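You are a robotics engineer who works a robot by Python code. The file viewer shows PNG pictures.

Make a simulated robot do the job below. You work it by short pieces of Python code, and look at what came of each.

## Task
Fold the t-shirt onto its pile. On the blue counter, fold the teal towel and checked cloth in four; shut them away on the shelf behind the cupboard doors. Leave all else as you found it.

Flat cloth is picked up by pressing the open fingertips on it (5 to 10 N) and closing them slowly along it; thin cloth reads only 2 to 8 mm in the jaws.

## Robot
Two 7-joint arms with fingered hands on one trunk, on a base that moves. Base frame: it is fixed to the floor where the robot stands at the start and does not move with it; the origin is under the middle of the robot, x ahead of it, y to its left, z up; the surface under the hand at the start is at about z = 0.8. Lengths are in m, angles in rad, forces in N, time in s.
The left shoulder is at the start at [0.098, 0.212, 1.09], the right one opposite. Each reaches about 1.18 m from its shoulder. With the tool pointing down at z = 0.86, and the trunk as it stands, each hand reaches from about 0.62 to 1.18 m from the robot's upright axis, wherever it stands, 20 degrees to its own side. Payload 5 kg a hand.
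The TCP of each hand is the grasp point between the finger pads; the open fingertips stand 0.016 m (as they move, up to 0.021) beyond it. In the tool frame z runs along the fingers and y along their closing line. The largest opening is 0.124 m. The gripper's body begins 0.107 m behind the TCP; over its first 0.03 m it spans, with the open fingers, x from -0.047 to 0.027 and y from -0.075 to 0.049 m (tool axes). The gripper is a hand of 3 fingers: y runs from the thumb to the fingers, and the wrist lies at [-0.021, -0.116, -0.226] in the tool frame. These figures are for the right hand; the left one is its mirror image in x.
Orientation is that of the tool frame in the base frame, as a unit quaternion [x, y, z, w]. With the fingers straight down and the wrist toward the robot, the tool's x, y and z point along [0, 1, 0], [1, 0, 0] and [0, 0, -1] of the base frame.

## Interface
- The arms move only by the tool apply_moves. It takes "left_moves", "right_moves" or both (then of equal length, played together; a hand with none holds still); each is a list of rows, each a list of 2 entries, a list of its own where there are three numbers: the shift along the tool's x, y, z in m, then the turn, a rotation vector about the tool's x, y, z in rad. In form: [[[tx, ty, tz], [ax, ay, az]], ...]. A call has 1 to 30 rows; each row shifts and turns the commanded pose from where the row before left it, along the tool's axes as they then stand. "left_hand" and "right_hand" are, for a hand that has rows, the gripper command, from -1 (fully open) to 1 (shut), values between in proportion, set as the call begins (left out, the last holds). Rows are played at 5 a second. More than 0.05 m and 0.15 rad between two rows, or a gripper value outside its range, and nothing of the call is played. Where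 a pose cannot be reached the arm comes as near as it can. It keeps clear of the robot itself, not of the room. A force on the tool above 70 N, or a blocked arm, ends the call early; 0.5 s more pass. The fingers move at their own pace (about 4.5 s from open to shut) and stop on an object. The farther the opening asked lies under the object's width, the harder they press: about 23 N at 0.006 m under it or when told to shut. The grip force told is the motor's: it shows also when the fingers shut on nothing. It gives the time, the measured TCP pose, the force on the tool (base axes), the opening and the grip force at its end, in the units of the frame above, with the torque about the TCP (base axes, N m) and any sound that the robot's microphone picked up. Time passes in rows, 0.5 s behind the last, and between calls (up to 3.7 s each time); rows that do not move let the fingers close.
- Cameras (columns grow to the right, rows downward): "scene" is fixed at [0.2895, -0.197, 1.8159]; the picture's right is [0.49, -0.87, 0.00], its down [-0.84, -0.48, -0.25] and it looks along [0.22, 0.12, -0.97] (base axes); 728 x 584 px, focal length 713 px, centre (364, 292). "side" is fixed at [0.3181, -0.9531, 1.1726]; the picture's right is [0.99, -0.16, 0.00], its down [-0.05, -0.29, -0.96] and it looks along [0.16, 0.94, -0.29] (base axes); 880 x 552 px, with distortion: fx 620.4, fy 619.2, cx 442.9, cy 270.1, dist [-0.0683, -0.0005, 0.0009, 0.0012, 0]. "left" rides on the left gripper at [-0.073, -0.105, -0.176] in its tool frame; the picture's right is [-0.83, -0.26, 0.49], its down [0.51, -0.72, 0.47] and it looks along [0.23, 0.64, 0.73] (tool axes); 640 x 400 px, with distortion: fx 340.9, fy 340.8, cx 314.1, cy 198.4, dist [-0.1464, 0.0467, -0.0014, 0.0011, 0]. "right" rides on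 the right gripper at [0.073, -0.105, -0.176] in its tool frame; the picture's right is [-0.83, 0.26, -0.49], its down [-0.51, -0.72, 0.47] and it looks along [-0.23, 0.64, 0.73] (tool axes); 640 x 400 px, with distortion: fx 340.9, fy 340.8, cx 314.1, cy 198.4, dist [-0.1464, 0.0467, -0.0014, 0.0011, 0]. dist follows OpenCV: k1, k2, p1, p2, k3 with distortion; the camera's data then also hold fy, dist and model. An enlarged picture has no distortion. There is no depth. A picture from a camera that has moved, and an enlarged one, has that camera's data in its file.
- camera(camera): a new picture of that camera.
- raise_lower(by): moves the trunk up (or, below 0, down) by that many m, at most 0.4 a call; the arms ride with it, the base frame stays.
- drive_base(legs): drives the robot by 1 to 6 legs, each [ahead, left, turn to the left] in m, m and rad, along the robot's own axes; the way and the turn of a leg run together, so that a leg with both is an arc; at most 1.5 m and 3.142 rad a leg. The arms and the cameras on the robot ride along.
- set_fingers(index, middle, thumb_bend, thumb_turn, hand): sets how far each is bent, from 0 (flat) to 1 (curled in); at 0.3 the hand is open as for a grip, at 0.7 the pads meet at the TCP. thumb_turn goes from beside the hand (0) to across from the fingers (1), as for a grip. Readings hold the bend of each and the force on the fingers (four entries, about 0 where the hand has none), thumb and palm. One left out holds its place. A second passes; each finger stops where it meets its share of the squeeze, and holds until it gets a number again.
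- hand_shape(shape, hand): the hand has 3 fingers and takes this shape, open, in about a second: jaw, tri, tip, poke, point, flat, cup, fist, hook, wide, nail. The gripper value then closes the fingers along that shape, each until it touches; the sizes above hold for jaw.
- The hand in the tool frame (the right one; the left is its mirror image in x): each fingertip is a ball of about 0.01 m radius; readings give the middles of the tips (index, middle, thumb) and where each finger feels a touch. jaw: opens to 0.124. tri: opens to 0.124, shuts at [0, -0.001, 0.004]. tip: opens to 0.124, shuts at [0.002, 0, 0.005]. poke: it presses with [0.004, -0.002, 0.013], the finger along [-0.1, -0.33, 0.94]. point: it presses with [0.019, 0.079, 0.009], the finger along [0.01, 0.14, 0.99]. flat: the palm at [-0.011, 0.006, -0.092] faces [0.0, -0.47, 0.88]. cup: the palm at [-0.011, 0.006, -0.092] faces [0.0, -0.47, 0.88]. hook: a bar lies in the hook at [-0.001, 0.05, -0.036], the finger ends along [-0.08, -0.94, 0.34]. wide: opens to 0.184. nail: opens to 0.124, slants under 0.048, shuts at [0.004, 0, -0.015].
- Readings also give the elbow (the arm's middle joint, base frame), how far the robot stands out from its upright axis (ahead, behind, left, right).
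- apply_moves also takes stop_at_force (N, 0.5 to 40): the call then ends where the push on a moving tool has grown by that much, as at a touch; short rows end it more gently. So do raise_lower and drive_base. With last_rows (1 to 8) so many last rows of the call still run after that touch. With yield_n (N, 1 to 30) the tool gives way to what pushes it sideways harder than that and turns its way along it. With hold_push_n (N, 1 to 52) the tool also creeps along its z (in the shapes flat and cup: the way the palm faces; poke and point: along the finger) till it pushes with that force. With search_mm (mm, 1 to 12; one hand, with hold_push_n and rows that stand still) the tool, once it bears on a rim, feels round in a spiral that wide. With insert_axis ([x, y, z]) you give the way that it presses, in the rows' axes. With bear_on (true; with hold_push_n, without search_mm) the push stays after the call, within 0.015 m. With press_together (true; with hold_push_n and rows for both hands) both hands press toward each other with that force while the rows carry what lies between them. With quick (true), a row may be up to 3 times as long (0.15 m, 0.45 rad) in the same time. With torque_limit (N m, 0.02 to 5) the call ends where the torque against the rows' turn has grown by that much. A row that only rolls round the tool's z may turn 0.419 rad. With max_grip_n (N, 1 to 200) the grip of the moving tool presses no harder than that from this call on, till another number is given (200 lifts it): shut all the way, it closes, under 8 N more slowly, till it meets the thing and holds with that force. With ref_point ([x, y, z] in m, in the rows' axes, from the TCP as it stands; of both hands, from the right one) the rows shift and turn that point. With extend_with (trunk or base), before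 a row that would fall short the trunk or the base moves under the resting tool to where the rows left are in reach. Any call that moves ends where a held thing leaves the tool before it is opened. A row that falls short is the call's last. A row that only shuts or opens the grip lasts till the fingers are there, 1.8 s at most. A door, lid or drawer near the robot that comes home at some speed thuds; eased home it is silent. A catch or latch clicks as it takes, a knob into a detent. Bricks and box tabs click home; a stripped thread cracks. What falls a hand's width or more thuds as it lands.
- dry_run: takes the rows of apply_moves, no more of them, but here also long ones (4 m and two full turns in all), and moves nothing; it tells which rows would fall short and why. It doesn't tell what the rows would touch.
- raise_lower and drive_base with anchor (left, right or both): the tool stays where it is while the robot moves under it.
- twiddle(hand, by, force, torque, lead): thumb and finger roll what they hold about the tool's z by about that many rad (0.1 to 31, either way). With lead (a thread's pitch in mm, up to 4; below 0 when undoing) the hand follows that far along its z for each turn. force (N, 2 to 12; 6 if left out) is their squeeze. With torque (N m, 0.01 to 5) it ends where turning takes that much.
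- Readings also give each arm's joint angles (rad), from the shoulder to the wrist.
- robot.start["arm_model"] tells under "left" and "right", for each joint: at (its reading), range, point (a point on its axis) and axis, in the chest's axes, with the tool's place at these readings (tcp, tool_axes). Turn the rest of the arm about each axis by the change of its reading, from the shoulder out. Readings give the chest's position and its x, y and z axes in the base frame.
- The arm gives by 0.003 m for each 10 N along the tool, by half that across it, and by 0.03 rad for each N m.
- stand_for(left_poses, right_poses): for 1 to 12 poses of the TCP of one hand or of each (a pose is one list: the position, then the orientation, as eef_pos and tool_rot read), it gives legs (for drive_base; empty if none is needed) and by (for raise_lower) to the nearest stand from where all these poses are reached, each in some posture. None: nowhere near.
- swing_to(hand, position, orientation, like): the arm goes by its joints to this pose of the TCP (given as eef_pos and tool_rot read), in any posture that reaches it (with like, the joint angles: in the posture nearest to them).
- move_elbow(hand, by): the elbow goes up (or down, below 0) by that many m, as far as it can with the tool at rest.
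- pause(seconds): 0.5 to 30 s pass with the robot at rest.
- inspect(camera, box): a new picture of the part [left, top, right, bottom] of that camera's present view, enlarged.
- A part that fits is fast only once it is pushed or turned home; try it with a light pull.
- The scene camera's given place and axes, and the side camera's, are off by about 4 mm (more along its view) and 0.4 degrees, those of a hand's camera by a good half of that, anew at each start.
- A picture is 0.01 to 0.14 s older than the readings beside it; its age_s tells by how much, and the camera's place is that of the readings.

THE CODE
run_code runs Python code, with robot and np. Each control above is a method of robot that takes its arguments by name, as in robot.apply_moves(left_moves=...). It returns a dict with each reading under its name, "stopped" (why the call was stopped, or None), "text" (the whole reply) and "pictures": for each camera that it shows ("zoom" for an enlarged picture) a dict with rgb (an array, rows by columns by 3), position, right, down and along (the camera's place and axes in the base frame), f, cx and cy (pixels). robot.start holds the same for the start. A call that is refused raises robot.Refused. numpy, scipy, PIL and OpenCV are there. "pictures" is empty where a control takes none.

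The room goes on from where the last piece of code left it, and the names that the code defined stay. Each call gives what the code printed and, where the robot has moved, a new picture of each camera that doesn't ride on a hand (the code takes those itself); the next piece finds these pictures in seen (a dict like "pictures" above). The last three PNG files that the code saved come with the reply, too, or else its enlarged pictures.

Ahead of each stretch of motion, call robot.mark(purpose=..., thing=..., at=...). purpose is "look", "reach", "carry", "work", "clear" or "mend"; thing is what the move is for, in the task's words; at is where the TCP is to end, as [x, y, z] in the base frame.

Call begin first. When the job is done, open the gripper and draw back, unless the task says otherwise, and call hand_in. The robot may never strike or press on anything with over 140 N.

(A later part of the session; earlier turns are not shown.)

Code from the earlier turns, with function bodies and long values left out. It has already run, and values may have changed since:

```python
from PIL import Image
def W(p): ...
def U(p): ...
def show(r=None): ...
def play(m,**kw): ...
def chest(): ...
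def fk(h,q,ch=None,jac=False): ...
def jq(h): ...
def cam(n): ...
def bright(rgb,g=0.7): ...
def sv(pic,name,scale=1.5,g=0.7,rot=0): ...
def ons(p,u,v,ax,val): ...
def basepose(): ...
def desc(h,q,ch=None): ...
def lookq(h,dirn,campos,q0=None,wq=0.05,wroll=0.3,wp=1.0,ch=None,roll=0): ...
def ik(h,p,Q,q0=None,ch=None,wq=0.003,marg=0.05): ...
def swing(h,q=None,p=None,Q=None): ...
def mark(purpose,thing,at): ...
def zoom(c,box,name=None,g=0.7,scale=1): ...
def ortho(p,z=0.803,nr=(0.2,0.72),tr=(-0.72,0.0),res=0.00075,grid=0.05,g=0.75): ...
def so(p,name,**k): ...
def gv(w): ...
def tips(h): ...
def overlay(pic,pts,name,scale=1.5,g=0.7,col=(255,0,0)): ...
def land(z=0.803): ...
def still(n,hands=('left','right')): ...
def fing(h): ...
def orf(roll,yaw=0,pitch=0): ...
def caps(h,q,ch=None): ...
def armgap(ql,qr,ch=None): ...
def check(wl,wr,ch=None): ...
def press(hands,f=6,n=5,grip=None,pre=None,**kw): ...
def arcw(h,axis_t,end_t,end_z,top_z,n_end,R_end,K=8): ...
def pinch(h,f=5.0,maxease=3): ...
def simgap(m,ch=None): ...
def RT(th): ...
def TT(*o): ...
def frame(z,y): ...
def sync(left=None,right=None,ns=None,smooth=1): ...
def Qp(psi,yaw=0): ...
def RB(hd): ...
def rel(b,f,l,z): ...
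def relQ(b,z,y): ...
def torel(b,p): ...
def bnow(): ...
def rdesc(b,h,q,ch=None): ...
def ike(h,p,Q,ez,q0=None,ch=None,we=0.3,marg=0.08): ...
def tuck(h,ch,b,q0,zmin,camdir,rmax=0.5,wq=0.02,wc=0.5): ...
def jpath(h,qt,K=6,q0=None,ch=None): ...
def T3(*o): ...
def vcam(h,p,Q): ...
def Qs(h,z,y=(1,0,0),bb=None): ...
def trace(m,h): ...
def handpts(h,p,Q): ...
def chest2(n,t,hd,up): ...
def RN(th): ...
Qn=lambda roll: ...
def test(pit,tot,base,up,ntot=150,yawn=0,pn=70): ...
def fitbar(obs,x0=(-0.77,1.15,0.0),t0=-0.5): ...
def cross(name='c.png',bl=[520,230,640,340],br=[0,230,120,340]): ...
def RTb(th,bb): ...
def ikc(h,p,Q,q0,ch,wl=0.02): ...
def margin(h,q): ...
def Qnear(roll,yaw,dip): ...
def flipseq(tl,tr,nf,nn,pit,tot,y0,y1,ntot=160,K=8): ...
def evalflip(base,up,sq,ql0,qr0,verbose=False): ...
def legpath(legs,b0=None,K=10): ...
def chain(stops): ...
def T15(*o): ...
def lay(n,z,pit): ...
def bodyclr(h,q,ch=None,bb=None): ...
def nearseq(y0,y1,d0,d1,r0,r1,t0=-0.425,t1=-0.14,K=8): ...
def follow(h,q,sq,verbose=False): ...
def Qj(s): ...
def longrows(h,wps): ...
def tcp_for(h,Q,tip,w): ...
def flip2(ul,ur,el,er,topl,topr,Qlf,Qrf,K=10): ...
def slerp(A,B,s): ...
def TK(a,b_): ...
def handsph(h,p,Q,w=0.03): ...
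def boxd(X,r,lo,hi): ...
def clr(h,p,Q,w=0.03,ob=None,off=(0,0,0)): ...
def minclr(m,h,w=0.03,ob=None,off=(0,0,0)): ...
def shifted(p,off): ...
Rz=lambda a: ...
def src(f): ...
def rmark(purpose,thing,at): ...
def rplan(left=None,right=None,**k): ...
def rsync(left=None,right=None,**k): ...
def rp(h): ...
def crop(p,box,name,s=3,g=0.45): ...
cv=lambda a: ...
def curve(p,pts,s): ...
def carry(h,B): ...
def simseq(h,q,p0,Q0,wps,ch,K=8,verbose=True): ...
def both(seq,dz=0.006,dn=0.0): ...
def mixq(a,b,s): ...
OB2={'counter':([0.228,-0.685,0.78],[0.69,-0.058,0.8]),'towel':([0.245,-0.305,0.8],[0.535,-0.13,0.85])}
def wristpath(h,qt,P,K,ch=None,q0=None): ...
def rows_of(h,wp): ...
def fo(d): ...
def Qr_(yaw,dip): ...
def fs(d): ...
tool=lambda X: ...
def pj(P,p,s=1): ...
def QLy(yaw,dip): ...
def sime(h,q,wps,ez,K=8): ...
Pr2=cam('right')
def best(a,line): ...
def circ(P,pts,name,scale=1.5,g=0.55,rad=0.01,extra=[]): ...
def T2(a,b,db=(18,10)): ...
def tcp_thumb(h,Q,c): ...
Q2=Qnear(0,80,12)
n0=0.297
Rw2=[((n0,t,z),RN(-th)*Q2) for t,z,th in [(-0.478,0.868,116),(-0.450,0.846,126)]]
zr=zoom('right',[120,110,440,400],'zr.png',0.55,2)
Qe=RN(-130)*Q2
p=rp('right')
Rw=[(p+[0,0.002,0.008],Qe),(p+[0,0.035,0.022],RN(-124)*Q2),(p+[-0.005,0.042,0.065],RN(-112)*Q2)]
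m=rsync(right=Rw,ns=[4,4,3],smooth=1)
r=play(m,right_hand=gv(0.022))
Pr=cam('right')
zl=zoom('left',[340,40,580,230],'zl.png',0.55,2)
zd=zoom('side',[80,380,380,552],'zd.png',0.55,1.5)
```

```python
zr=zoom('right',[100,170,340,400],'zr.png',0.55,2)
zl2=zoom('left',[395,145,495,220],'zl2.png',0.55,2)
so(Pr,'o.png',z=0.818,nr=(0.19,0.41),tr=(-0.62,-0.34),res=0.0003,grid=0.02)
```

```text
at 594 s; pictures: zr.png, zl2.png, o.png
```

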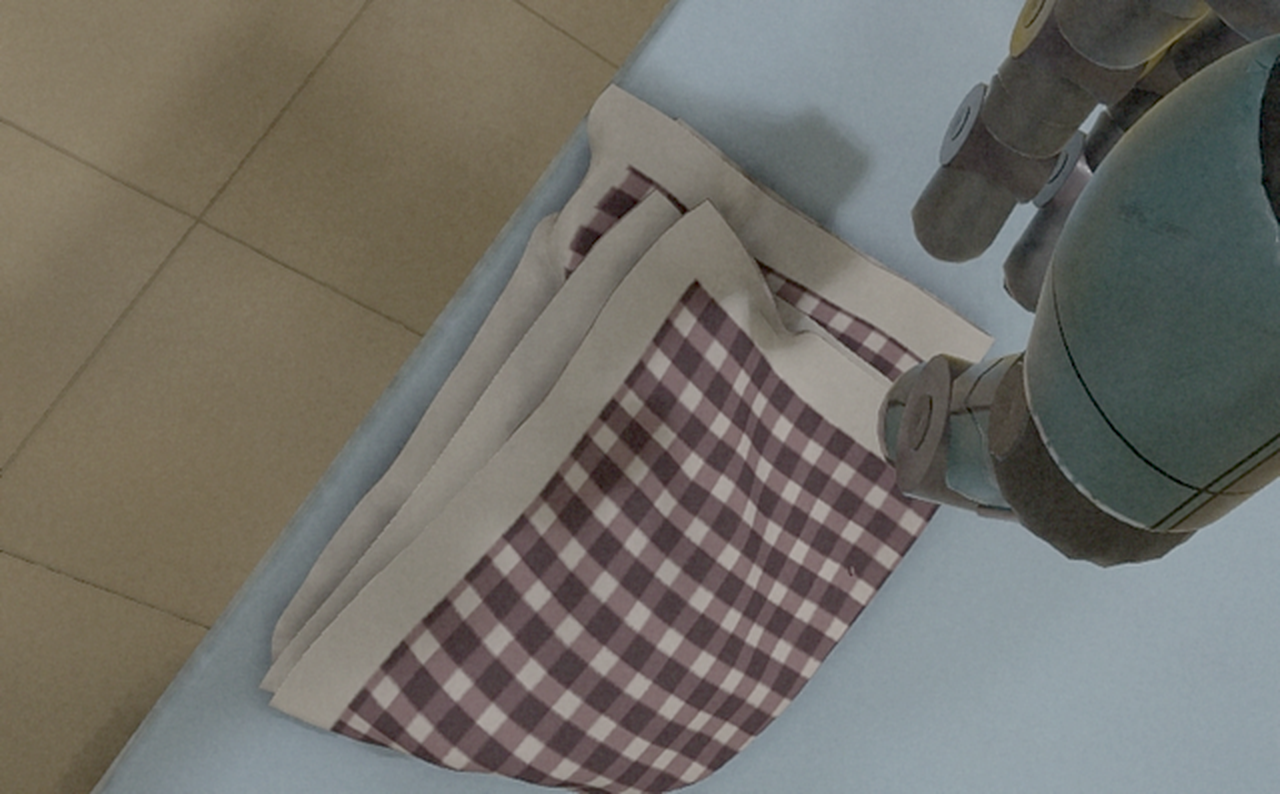

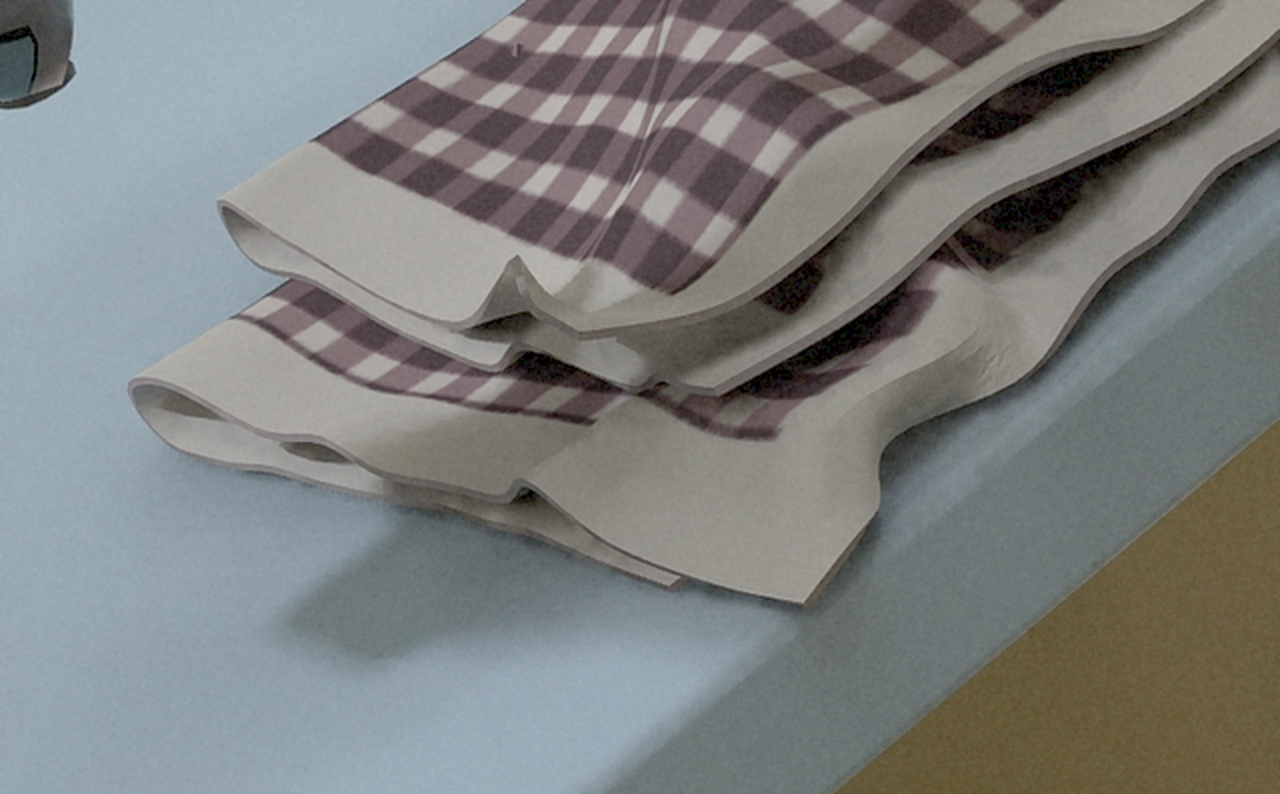

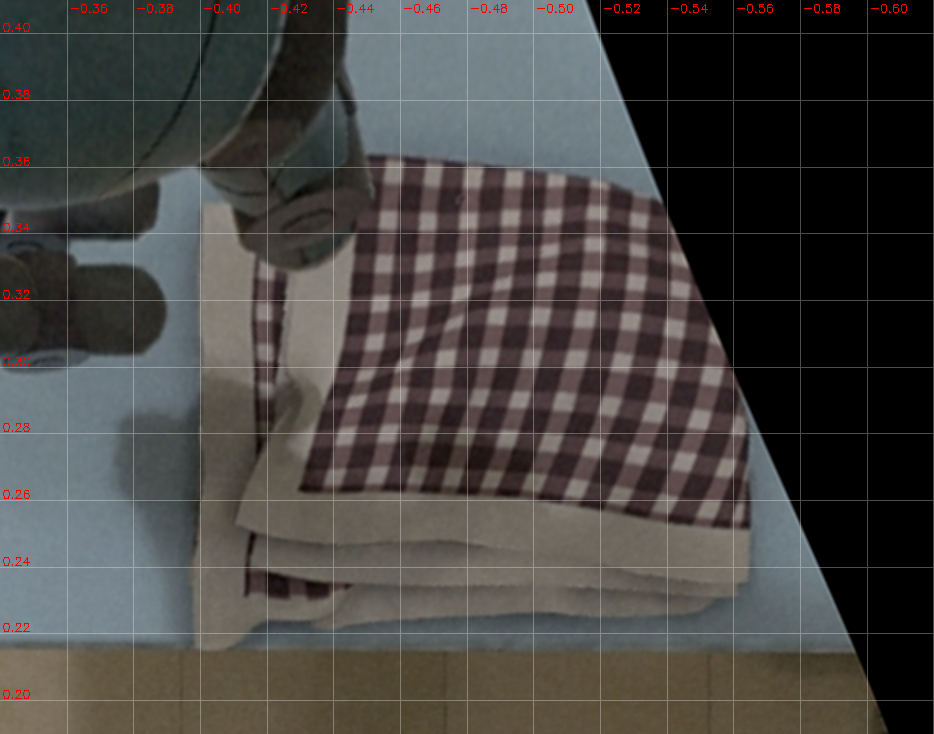

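```python
ch=chest();qr=jq('right')
H=np.array([0.245,-1.21]);
def handle(a,z=0.73,r=0.445,o=0.035,H=H):
    a=np.radians(a);d=np.array([-np.cos(a),np.sin(a)]);nn=np.array([np.sin(a),np.cos(a)]);p=H+r*d+o*nn;return np.array([p[0],p[1],z])
for q0 in (np.array([0.3,1.0,0,1.8,0,-0.5,0]),np.array([0.3,1.0,0,1.8,0,0.5,0]),np.array([0.3,1.0,0,1.8,-1.5,0.5,1.5]),np.array([0.3,1.0,0,1.8,1.5,-0.5,-1.5]),np.array([0.3,1.0,0,1.8,1.5,-0.5,1.5]),np.array([0.3,1.0,0,1.8,-1.5,0.5,-1.5])):
  for ez in (1.1,1.25):
    q=q0;out=[]
    for a,dip in ((0,40),(20,45),(40,52),(60,58),(84,65)):
        q,e=ike('right',W(handle(a)),Qr_(-90-a,dip),ez,q,ch);out.append((a,round(e,3),q.round(2),U(fk('right',q,ch)[2][3]).round(2)))
    print(ez,'\n  '.join(str(o) for o in (out[0],out[2],out[4])))
print(U(fk('right',qr,ch)[2][1]))
```

```text
1.1 (0, np.float64(0.002), array([-0.44,  1.11, -0.26,  1.94,  0.58, -1.93, -2.15]), array([-0.36, -1.17,  1.15]))
  (40, np.float64(0.0), array([ 0.53,  1.06, -1.01,  1.85,  1.49, -1.76, -1.43]), array([-0.16, -1.13,  1.1 ]))
  (84, np.float64(0.0), array([ 1.01,  0.83, -1.18,  1.3 ,  1.89, -1.36, -1.23]), array([-0.01, -1.05,  1.1 ]))
1.25 (0, np.float64(0.0), array([ 1.14,  1.36, -2.18,  1.94,  0.98, -1.54, -1.76]), array([-0.15, -1.19,  1.25]))
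  (40, np.float64(0.0), array([ 1.58,  0.98, -2.39,  1.85,  1.91, -1.19, -1.5 ]), array([ 0.02, -1.1 ,  1.25]))
  (84, np.float64(0.0), array([ 1.63,  0.76, -2.26,  1.3 ,  2.62, -0.99, -1.55]), array([ 0.1 , -1.02,  1.25]))
1.1 (0, np.float64(0.002), array([-0.44,  1.11, -0.26,  1.94, -2.56,  1.93,  1.  ]), array([-0.36, -1.17,  1.15]))
  (40, np.float64(0.0), array([ 0.53,  1.06, -1.01,  1.85, -1.65,  1.76,  1.71]), array([-0.16, -1.13,  1.1 ]))
  (84, np.float64(0.0), array([ 1.01,  0.83, -1.18,  1.3 , -1.25,  1.36,  1.92]), array([-0.01, -1.05,  1.1 ]))
1.25 (0, np.float64(0.0), array([ 1.14,  1.36, -2.18,  1.94, -2.16,  1.54,  1.38]), array([-0.15, -1.19,  1.25]))
  (40, np.float64(0.0), array([ 1.58,  0.98, -2.39,  1.85, -1.24,  1.19,  1.64]), array([ 0.02, -1.1 ,  1.25]))
  (84, np.float64(0.0), array([ 1.63,  0.76, -2.26,  1.3 , -0.52,  0.99,  1.59]), array([ 0.1 , -1.02,  1.25]))
1.1 (0, np.float64(0.002), array([-0.44,  1.11, -0.26,  1.94, -2.56,  1.93,  1.  ]), array([-0.36, -1.17,  1.15]))
  (40, np.float64(0.0), array([ 0.53,  1.06, -1.01,  1.85, -1.65,  1.76,  1.71]), array([-0.16, -1.13,  1.1 ]))
  (84, np.float64(0.0), array([ 1.01,  0.83, -1.18,  1.3 , -1.25,  1.36,  1.92]), array([-0.01, -1.05,  1.1 ]))
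1.25 (0, np.float64(0.0), array([ 1.14,  1.36, -2.18,  1.94, -2.16,  1.54,  1.38]), array([-0.15, -1.19,  1.25]))
  (40, np.float64(0.0), array([ 1.58,  0.98, -2.39,  1.85, -1.24,  1.19,  1.64]), array([ 0.02, -1.1 ,  1.25]))
  (84, np.float64(0.0), array([ 1.63,  0.76, -2.26,  1.3 , -0.52,  0.99,  1.59]), array([ 0.1 , -1.02,  1.25]))
1.1 (0, np.float64(0.002), array([-0.44,  1.11, -0.26,  1.94,  0.58, -1.93, -2.15]), array([-0.36, -1.17,  1.15]))
  (40, np.float64(0.0), array([ 0.53,  1.06, -1.01,  1.85,  1.49, -1.76, -1.43]), array([-0.16, -1.13,  1.1 ]))
  (84, np.float64(0.0), array([ 1.01,  0.83, -1.18,  1.3 ,  1.89, -1.36, -1.23]), array([-0.01, -1.05,  1.1 ]))
1.25 (0, np.float64(0.0), array([ 1.14,  1.36, -2.18,  1.94,  0.99, -1.54, -1.76]), array([-0.15, -1.19,  1.25]))
  (40, np.float64(0.0), array([ 1.58,  0.98, -2.39,  1.85,  1.91, -1.19, -1.5 ]), array([ 0.02, -1.1 ,  1.25]))
  (84, np.float64(0.0), array([ 1.63,  0.76, -2.26,  1.3 ,  2.62, -0.99, -1.55]), array([ 0.1 , -1.02,  1.25]))
1.1 (0, np.float64(0.004), array([-0.27,  0.07,  0.55,  1.94, -0.67, -1.87,  2.92]), array([-0.49, -0.81,  0.92]))
  (40, np.float64(0.354), array([ 0.87, -0.32,  1.45,  1.53, -1.49, -1.93,  2.92]), array([-0.02, -0.6 ,  0.97]))
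  (84, np.float64(0.539), array([ 1.8 , -0.21,  2.49,  1.79, -1.45, -1.33,  2.92]), array([ 0.18, -0.62,  1.31]))
1.25 (0, np.float64(0.008), array([-0.27,  0.07,  0.55,  1.94, -0.66, -1.87,  2.92]), array([-0.49, -0.81,  0.92]))
  (40, np.float64(0.355), array([ 0.88, -0.32,  1.45,  1.53, -1.5 , -1.93,  2.92]), array([-0.02, -0.6 ,  0.97]))
  (84, np.float64(0.539), array([ 1.81, -0.21,  2.49,  1.79, -1.45, -1.33,  2.92]), array([ 0.18, -0.62,  1.31]))
1.1 (0, np.float64(0.002), array([-0.44,  1.11, -0.26,  1.94, -2.56,  1.93,  1.  ]), array([-0.36, -1.17,  1.15]))
  (40, np.float64(0.0), array([ 0.53,  1.06, -1.01,  1.85, -1.65,  1.76,  1.71]), array([-0.16, -1.13,  1.1 ]))
  (84, np.float64(0.0), array([ 1.01,  0.83, -1.18,  1.3 , -1.25,  1.36,  1.92]), array([-0.01, -1.05,  1.1 ]))
1.25 (0, np.float64(0.0), array([ 1.12,  1.36, -2.16,  1.94, -2.16,  1.55,  1.38]), array([-0.16, -1.19,  1.25]))
  (40, np.float64(0.0), array([ 1.58,  0.98, -2.39,  1.85, -1.24,  1.19,  1.64]), array([ 0.02, -1.1 ,  1.25]))
  (84, np.float64(0.0), array([ 1.63,  0.76, -2.26,  1.3 , -0.52,  0.99,  1.59]), array([ 0.1 , -1.02,  1.25]))
[-0.2816 -0.7407  1.3451]
at 594 s; pictures: none, as the robot has not moved
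```

```python
for q0 in (np.array([0.3,1.0,0,1.8,0,-0.5,0]),np.array([0.3,1.0,0,1.8,0,0.5,0]),np.array([0.3,1.0,0,1.8,-1.5,0.5,1.5])):
  for ez in (1.0,1.12,1.25):
    q=q0;out=[]
    for a,dip,sl in ((0,40,0),(20,45,7),(40,52,14),(60,58,22),(82,65,30)):
        q,e=ike('right',W(handle(a)),QLy(-90-a+sl,dip),ez,q,ch);pts=fk('right',q,ch)[2];out.append((a,float(round(e,3)),q.round(2).tolist(),U(pts[3]).round(2).tolist(),U(pts[5]).round(2).tolist()))
    print(ez,'\n  '.join(str(o) for o in (out[0],out[2],out[4])))
```

```text
1.0 (0, 0.013, [0.99, 1.46, -2.49, 2.06, -0.6, -1.62, 1.85], [-0.21, -1.21, 1.27], [-0.32, -1.01, 0.89])
  (40, 0.001, [-0.42, -0.32, 0.21, 2.28, -0.87, -1.02, 0.18], [-0.55, -0.62, 0.97], [-0.12, -0.74, 0.92])
  (82, 0.001, [0.31, -0.32, 0.15, 1.76, -1.06, -1.53, 0.59], [-0.23, -0.59, 0.89], [0.21, -0.63, 0.94])
1.12 (0, 0.007, [0.99, 1.47, -2.49, 2.07, -0.61, -1.61, 1.85], [-0.21, -1.21, 1.27], [-0.32, -1.01, 0.89])
  (40, 0.006, [-0.05, 0.94, -0.79, 2.28, -0.35, -1.93, 1.3], [-0.32, -1.12, 1.05], [-0.12, -0.74, 0.92])
  (82, 0.003, [0.36, 0.17, -0.31, 1.76, -0.58, -1.93, 0.96], [-0.19, -0.81, 0.88], [0.21, -0.63, 0.94])
1.25 (0, 0.001, [0.99, 1.47, -2.49, 2.07, -0.61, -1.6, 1.84], [-0.22, -1.21, 1.28], [-0.32, -1.02, 0.89])
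  (40, 0.002, [1.38, 0.87, -2.49, 2.28, 0.38, -1.92, 2.27], [0.03, -1.06, 1.18], [-0.12, -0.74, 0.92])
  (82, 0.0, [1.65, 0.57, -2.28, 1.76, 1.02, -1.58, 2.3], [0.14, -0.94, 1.25], [0.21, -0.63, 0.94])
1.0 (0, 0.0, [-0.56, -0.19, 0.86, 2.07, 0.41, -0.36, -1.02], [-0.61, -0.71, 1.0], [-0.32, -1.02, 0.89])
  (40, 0.001, [-0.42, -0.32, 0.21, 2.28, -0.87, -1.02, 0.18], [-0.55, -0.62, 0.97], [-0.12, -0.74, 0.92])
  (82, 0.001, [0.31, -0.32, 0.15, 1.76, -1.06, -1.53, 0.59], [-0.23, -0.59, 0.89], [0.21, -0.63, 0.94])
1.12 (0, 0.0, [-0.88, 0.22, 0.5, 2.07, -0.69, -0.46, 0.46], [-0.68, -0.9, 1.12], [-0.32, -1.02, 0.89])
  (40, 0.006, [-0.05, 0.94, -0.79, 2.28, -0.35, -1.93, 1.3], [-0.32, -1.12, 1.05], [-0.12, -0.74, 0.92])
  (82, 0.003, [0.36, 0.17, -0.31, 1.76, -0.58, -1.93, 0.96], [-0.19, -0.81, 0.88], [0.21, -0.63, 0.94])
1.25 (0, 0.001, [-1.07, 0.66, 0.25, 2.07, -0.9, -0.85, 1.06], [-0.61, -1.07, 1.22], [-0.32, -1.02, 0.89])
  (40, 0.002, [1.38, 0.87, -2.49, 2.28, 0.38, -1.92, 2.27], [0.03, -1.06, 1.18], [-0.12, -0.74, 0.92])
  (82, 0.0, [1.65, 0.57, -2.28, 1.76, 1.02, -1.58, 2.3], [0.14, -0.94, 1.25], [0.21, -0.63, 0.94])
1.0 (0, 0.0, [-0.55, -0.19, 0.86, 2.07, -2.71, 0.37, 2.1], [-0.61, -0.7, 1.0], [-0.32, -1.02, 0.89])
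  (40, 0.532, [-0.5, -0.32, 0.67, 2.3, -2.78, 0.72, 2.53], [-0.59, -0.64, 0.99], [-0.23, -0.9, 0.94])
  (82, 0.964, [0.01, -0.32, 0.65, 2.0, -2.78, 0.85, 2.84], [-0.38, -0.62, 0.89], [-0.02, -0.87, 0.87])
1.12 (0, 0.006, [-0.59, -0.16, 0.83, 2.07, -2.78, 0.34, 2.21], [-0.62, -0.72, 1.01], [-0.32, -1.02, 0.89])
  (40, 0.532, [-0.5, -0.32, 0.67, 2.3, -2.78, 0.72, 2.53], [-0.59, -0.64, 0.99], [-0.24, -0.9, 0.94])
  (82, 0.964, [0.01, -0.32, 0.65, 2.0, -2.78, 0.85, 2.84], [-0.38, -0.62, 0.89], [-0.02, -0.87, 0.87])
1.25 (0, 0.012, [-0.6, -0.16, 0.82, 2.07, -2.78, 0.34, 2.22], [-0.63, -0.72, 1.01], [-0.32, -1.02, 0.89])
  (40, 0.532, [-0.51, -0.32, 0.67, 2.3, -2.78, 0.72, 2.53], [-0.59, -0.64, 0.99], [-0.24, -0.9, 0.94])
  (82, 0.964, [0.01, -0.32, 0.65, 2.0, -2.78, 0.85, 2.84], [-0.38, -0.62, 0.89], [-0.02, -0.87, 0.87])
at 594 s; pictures: none, as the robot has not moved
```

```python
QH=Qr_(-90,45)
Pview=np.array((-0.13,-1.02,0.83))
qv,e=ike('right',W(Pview),Qr_(-97,45),1.27,np.array([1.3,1.2,-2.2,1.94,-2.0,1.4,1.5]),ch);print(qv.round(2),e)
K=22
wp=wristpath('right',qv,[(0.23,-0.60,0.94),(0.07,-0.85,0.905),Pview],K,ch)
for i,(p,Q,q,pts) in enumerate(wp):
    if i%3==0: print(i,U(p).round(3),'z',U(Q.apply([0,0,1])).round(2),'y',U(Q.apply([0,1,0])).round(2),q.round(2),'elb',U(pts[3]).round(2),'wr',U(pts[5]).round(2))
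m={'right_moves':rows_of('right',wp)};print(max(np.linalg.norm(x[1]) for x in m['right_moves']),max(np.linalg.norm(x[0]) for x in m['right_moves']))
OB4=dict(OB2);OB4['cloth']=([0.215,-0.57,0.8],[0.37,-0.39,0.85]);OB4['cup']=([-0.75,-1.6,0],[0.25,-1.17,0.82])
print(minclr(m,'right',0.04,OB4));r=robot.dry_run(**m);print(r['text'][:200])
desc('right',wp[-1][2],ch)
```

```text
[ 1.49  1.28 -2.25  2.19 -1.81  1.71  1.57] 1.9798355105632713e-06
0 [ 0.282 -0.424  0.915] z [ 0.22 -0.57 -0.79] y [-0.04  0.8  -0.59] [ 1.68  0.3  -1.77  1.67 -1.89  1.31  2.93] elb [ 0.19 -0.81  1.27] wr [ 0.26 -0.38  1.16]
3 [ 0.258 -0.507  0.927] z [ 0.34 -0.6  -0.72] y [-0.23  0.69 -0.69] [ 1.73  0.42 -1.84  1.84 -1.88  1.37  2.74] elb [ 0.18 -0.87  1.29] wr [ 0.23 -0.44  1.17]
6 [ 0.233 -0.591  0.939] z [ 0.43 -0.61 -0.67] y [-0.39  0.54 -0.74] [ 1.78  0.55 -1.91  1.99 -1.87  1.42  2.54] elb [ 0.16 -0.92  1.32] wr [ 0.2  -0.5   1.18]
9 [ 0.172 -0.691  0.927] z [ 0.43 -0.6  -0.67] y [-0.57  0.39 -0.72] [ 1.78  0.73 -1.97  2.16 -1.85  1.48  2.35] elb [ 0.12 -1.    1.31] wr [ 0.15 -0.59  1.16]
12 [ 0.106 -0.793  0.913] z [ 0.37 -0.62 -0.69] y [-0.71  0.29 -0.64] [ 1.76  0.93 -2.04  2.26 -1.84  1.54  2.15] elb [ 0.06 -1.08  1.31] wr [ 0.12 -0.67  1.14]
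15 [ 0.034 -0.881  0.891] z [ 0.25 -0.64 -0.72] y [-0.84  0.23 -0.49] [ 1.71  1.11 -2.11  2.31 -1.83  1.59  1.96] elb [-0.01 -1.13  1.3 ] wr [ 0.09 -0.75  1.1 ]
18 [-0.048 -0.95   0.861] z [ 0.09 -0.67 -0.74] y [-0.95  0.17 -0.27] [ 1.62  1.22 -2.18  2.28 -1.82  1.65  1.76] elb [-0.06 -1.16  1.28] wr [ 0.05 -0.8   1.05]
21 [-0.13 -1.02  0.83] z [-0.09 -0.7  -0.71] y [-0.99  0.12 -0.  ] [ 1.49  1.28 -2.25  2.19 -1.81  1.71  1.57] elb [-0.09 -1.18  1.27] wr [ 0.01 -0.86  0.97]
0.10120057599907206 0.04075539309231863
{'counter': 0.081, 'towel': 0.069, 'cloth': 0.031, 'cup': 0.133}
every row is in reach
right fingertips at the last pose, as now bent (base frame): [[-0.352, -0.977, 0.832], [-0.346, -0.96, 0.814], [-0.308, -0.983, 0.827]]
 q [ 1.49  1.28 -2.25  2.19 -1.81  1.71  1.57] tcp [-0.13 -1.02  0.83] cam [-0.02 -0.96  1.01] along [-0.68 -0.27 -0.68] right [-0.14  0.96 -0.24] elb [-0.09 -1.18  1.27] wr [ 0.01 -0.86  0.97]
at 594 s; pictures: scene, side
```

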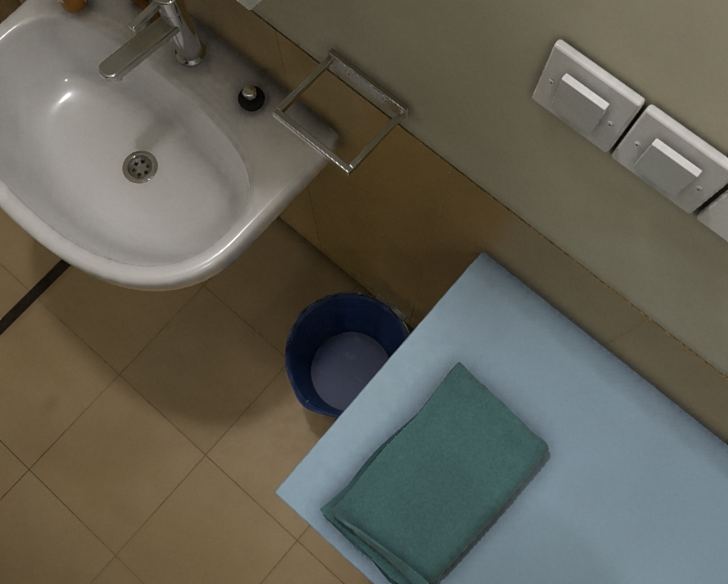

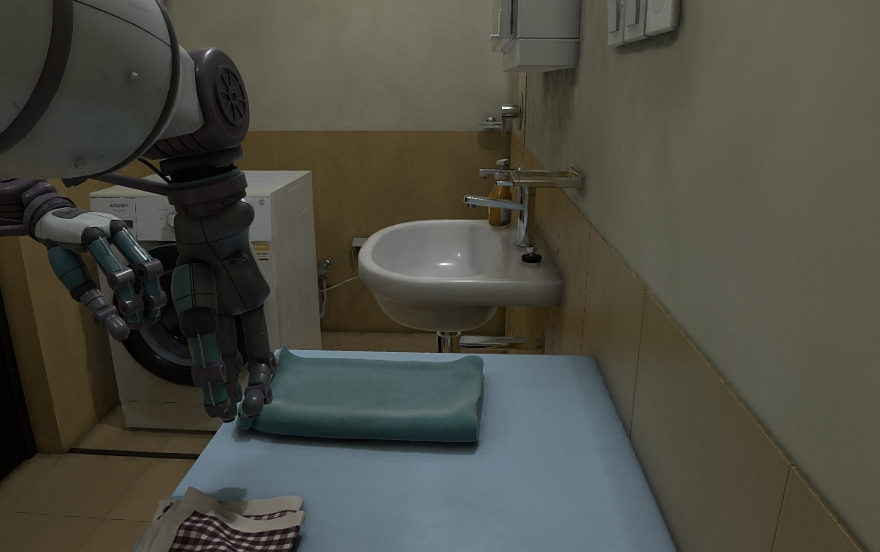

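```python
rmark('reach','cupboard door',(-0.198,-1.18,0.73))
r=play({'right_moves':rows_of('right',wp[:15])},right_hand=gv(0.04));print(r['stopped'])
C1=cam('right');sv(C1,'c1.png',2)
r=play({'right_moves':rows_of('right',wp[15:])});show(r);print(jq('right').round(2))
C2=cam('right');sv(C2,'c2.png',2)
```

```text
None
stopped: None | clock 599.7 | sound []
left room [ 0.1159 -0.224   0.9137] z-ax [ 0.49 -0.2  -0.85] y-ax [ 0.78 -0.32  0.53] F [-0.7  0.1 -0.8] w 0.0252 gf 0.1 elb [-0.33  0.16  1.28]
right room [-0.1309 -1.0201  0.8309] z-ax [-0.09 -0.7  -0.71] y-ax [-0.99  0.12  0.  ] F [2.9 2.8 1.4] w 0.0393 gf 0.1 elb [-0.1  -1.18  1.27]
base room [-0.3344 -0.5305] 5.0 chest [-0.3205 -0.5314  1.3514] out [0.52, 0.26, 0.77, 0.75]
[ 1.46  1.28 -2.22  2.19 -1.81  1.72  1.57]
at 600 s; pictures: scene, side, c1.png, c2.png
```

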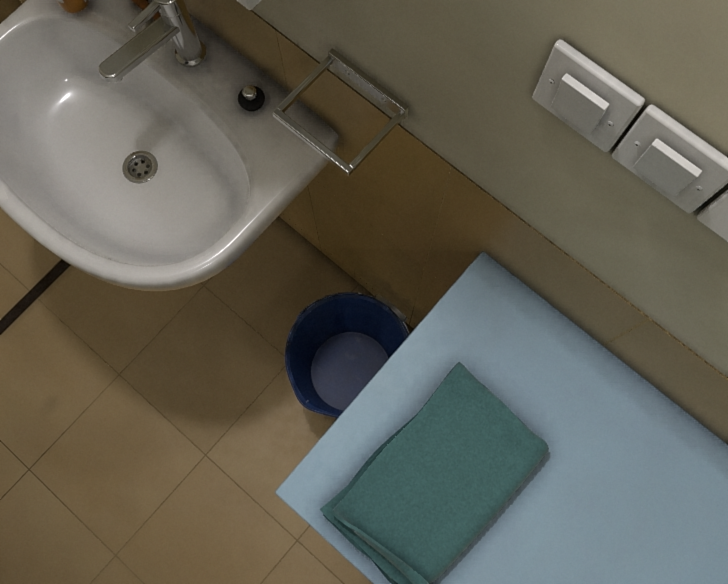

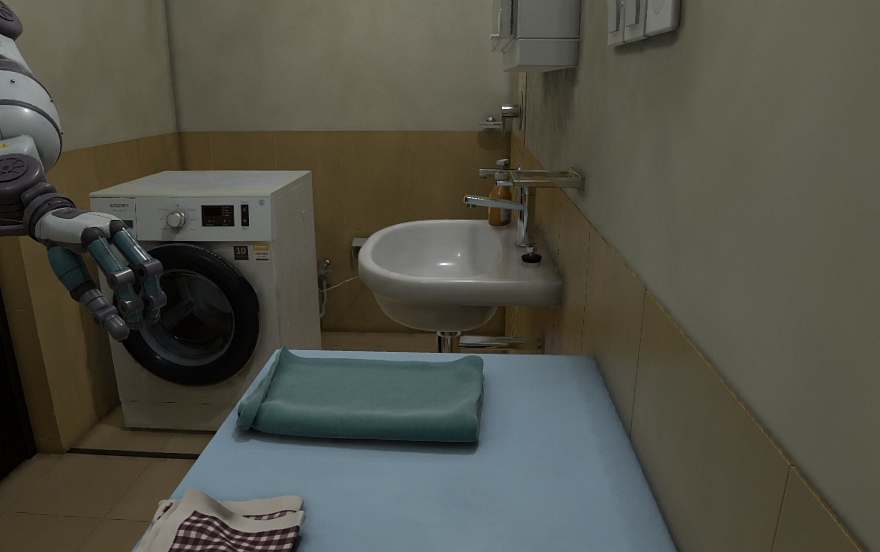

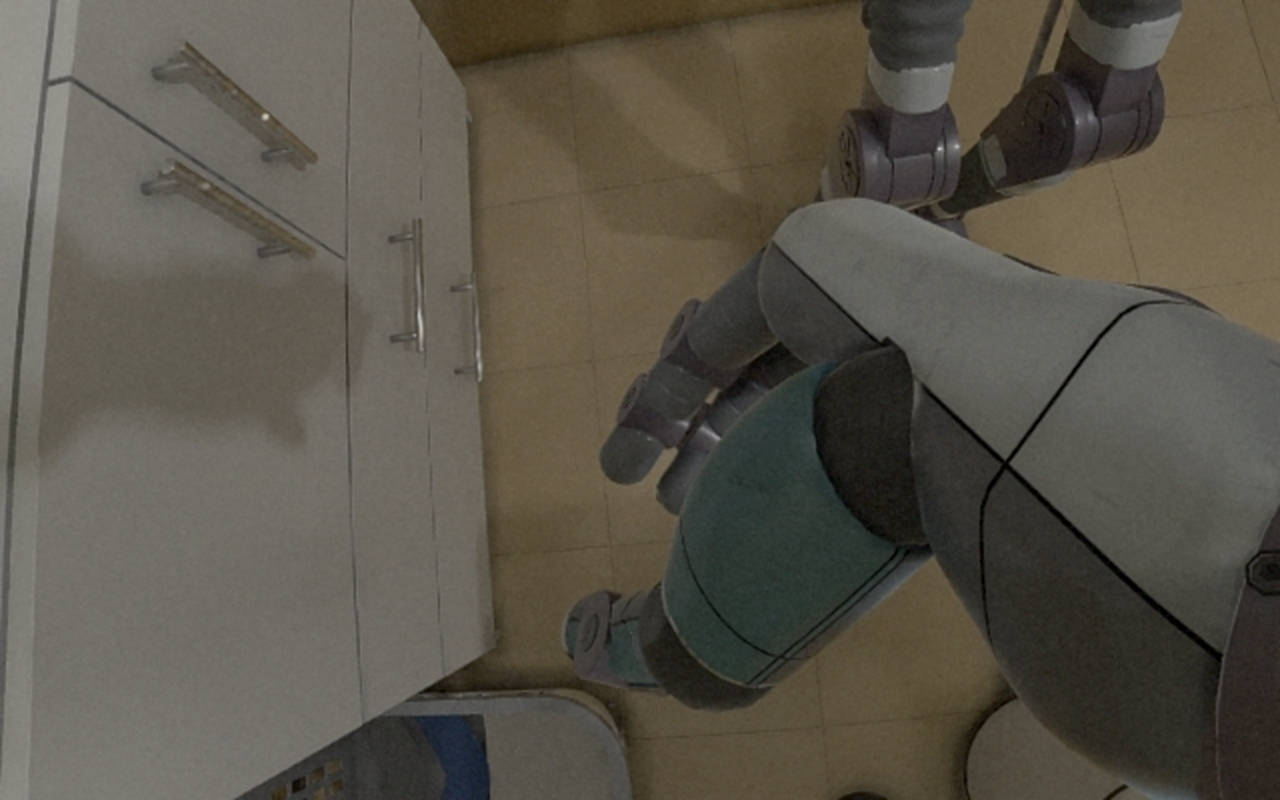

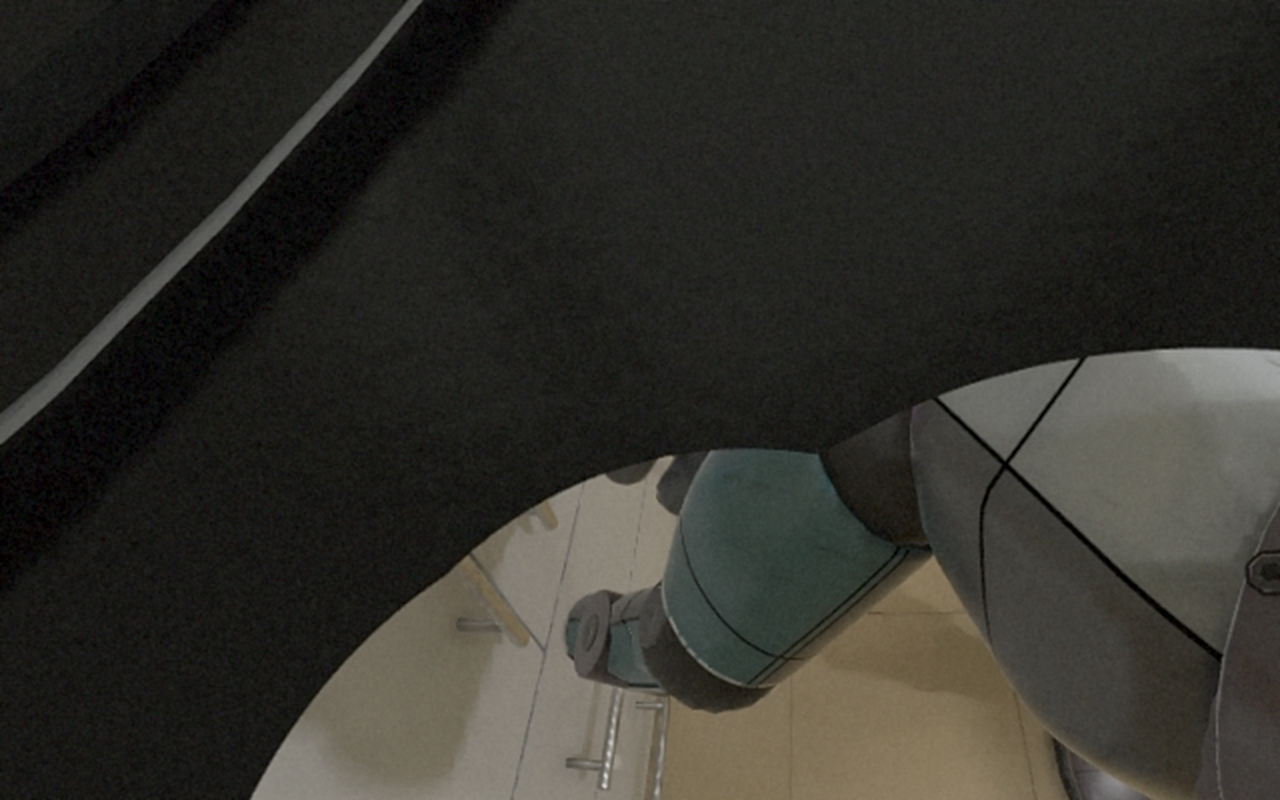

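```python
def T3(a,b): 
    x,e=TT((C1,a[0]/2,a[1]/2),(C2,b[0]/2,b[1]/2));return x.round(4),e
print('bar bottom',T3((312,253),(524,641)));print('post door end',T3((259,254),(458,624)));print('seam bottom',T3((346,259),(545,650)))
print('right bar bottom',T3((314,160),(553,526)));print('drawer handle end',T3((419,351),(604,788)),'post',T3((391,339),(567,763)))
crop1=Image.fromarray(bright(C1['rgb'],0.6)).crop((0,0,200,150)).resize((1400,1050),Image.LANCZOS);crop1.save('c1.png')
crop2=Image.fromarray(bright(C2['rgb'],0.6)).crop((200,230,340,400)).resize((980,1190),Image.LANCZOS);crop2.save('c2.png')
```

```text
bar bottom (array([-0.1785, -1.1405,  0.6429]), [0.0001, 0.0001])
post door end (array([-0.1763, -1.1753,  0.6651]), [0.0008, 0.0008])
seam bottom (array([-0.2228, -1.1789,  0.526 ]), [0.0005, 0.0005])
right bar bottom (array([-0.2643, -1.1416,  0.6415]), [0.0006, 0.0006])
drawer handle end (array([-0.1427, -1.1415,  0.4385]), [0.002, 0.002]) post (array([-0.1625, -1.1797,  0.4299]), [0.0009, 0.0009])
at 600 s; pictures: c1.png, c2.png
```

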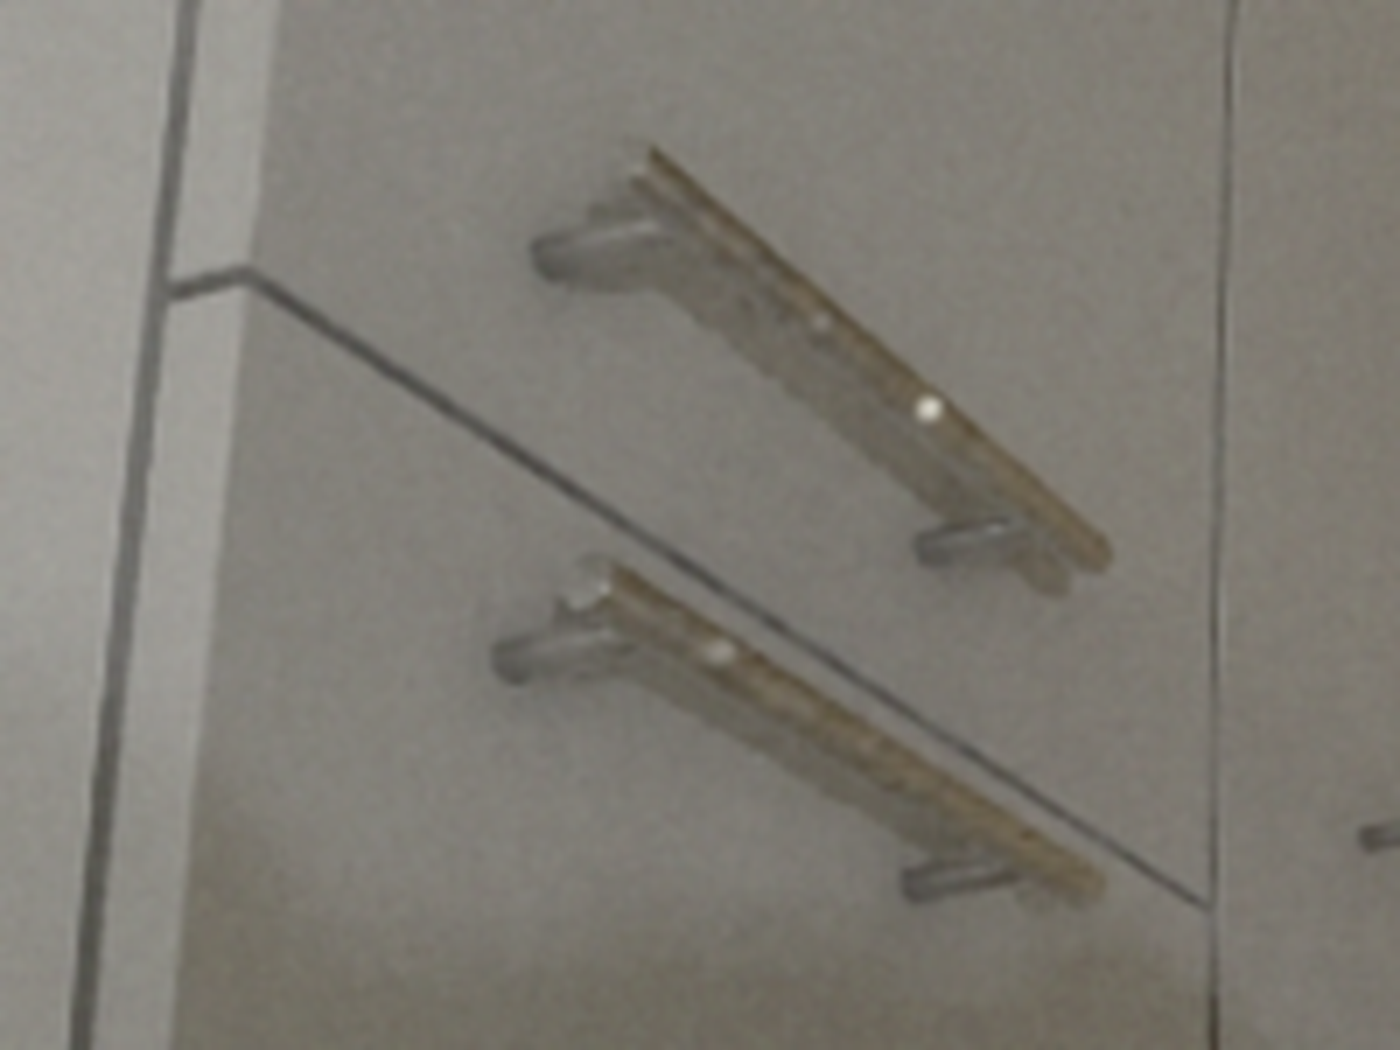

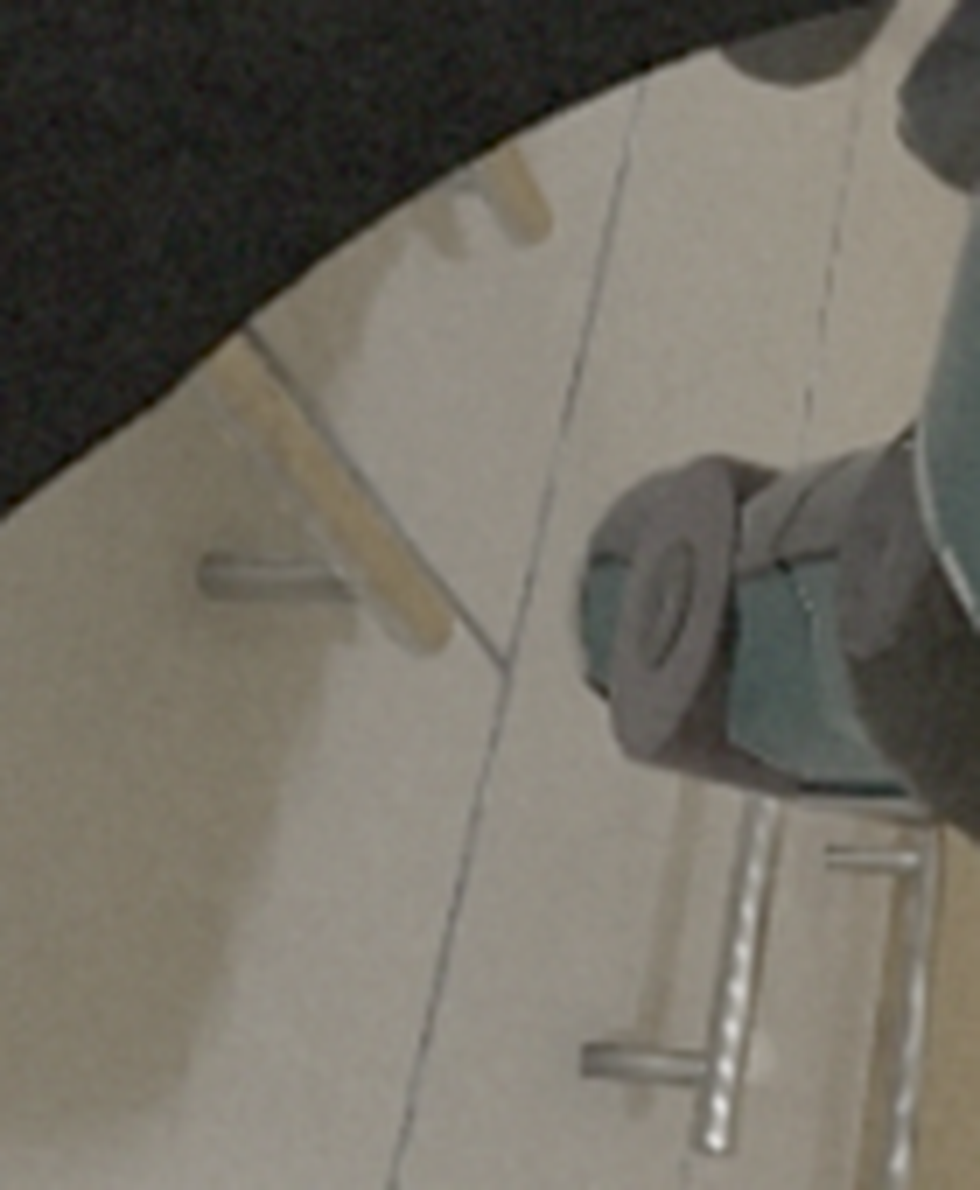

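```python
for tp in (-1.178,):
    f=lambda u,v,t=tp:ons(C1,u/2,v/2,1,t).round(3)
    print('seam top',f(71,78),'top edge',f(28,798),'bottom-left',f(362,724),'left edge',f(240,797),'post top',f(143,188),'post bottom',f(259,254))
    print('bar top',f(170,165,tp+0.037),'bar bottom',f(311,253,tp+0.037),'drawer line',f(443,677),f(492,650),'far end',f(420,18),f(465,85))
print('floor corner',ons(C1,497/2,643/2,2,0),ons(C1,468/2,125/2,2,0),'back wall',ons(C1,600/2,42/2,2,0))
print('door top back edge',ons(C1,49/2,84/2,2,ons(C1,71/2,78/2,1,-1.178)[2]))
print('knee R',[ons(C1,890/2,160/2,2,z).round(2) for z in (0.35,0.45,0.55)],U(C1['position']),U(C2['position']))
print('basket rim',[ons(C1,560/2,692/2,2,z).round(2) for z in (0.25,0.3,0.35,0.4)])
```

```text
seam top [-0.224 -1.178  0.839] top edge [ 0.171 -1.178  0.84 ] bottom-left [ 0.227 -1.178  0.529] left edge [ 0.229 -1.178  0.694] post top [-0.179 -1.178  0.782] post bottom [-0.177 -1.178  0.662]
bar top [-0.18  -1.141  0.798] bar bottom [-0.178 -1.141  0.644] drawer line [ 0.226 -1.178  0.346] [ 0.228 -1.178  0.177] far end [-0.659 -1.178  0.345] [-0.664 -1.178  0.169]
floor corner [ 0.2504 -1.235   0.    ] [-0.7016 -1.2372  0.    ] back wall [-0.8304 -0.9676  0.    ]
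door top back edge [-0.2235 -1.1945  0.8395]
knee R [array([-0.33, -0.59,  0.35]), array([-0.28, -0.62,  0.45]), array([-0.23, -0.65,  0.55])] [ 0.0532 -0.8249  1.115 ] [-0.0191 -0.9596  1.0062]
basket rim [array([ 0.27, -1.06,  0.25]), array([ 0.26, -1.05,  0.3 ]), array([ 0.25, -1.04,  0.35]), array([ 0.23, -1.02,  0.4 ])]
at 600 s; pictures: none, as the robot has not moved
```

```python
print(U(Pr2['position']),C1.get('age_s'),C2.get('age_s'))
im=Image.fromarray(bright(Pr2['rgb'],0.6)).crop((350,265,530,400)).resize((1260,945),Image.LANCZOS);im.save('c0.png')
im=Image.fromarray(bright(C1['rgb'],0.6)).crop((160,90,280,380)).resize((480,1160),Image.LANCZOS);im.save('c1.png')
```

```text
[ 0.4206 -0.3391  1.3906] 0.121 0.093
at 600 s; pictures: c0.png, c1.png
```

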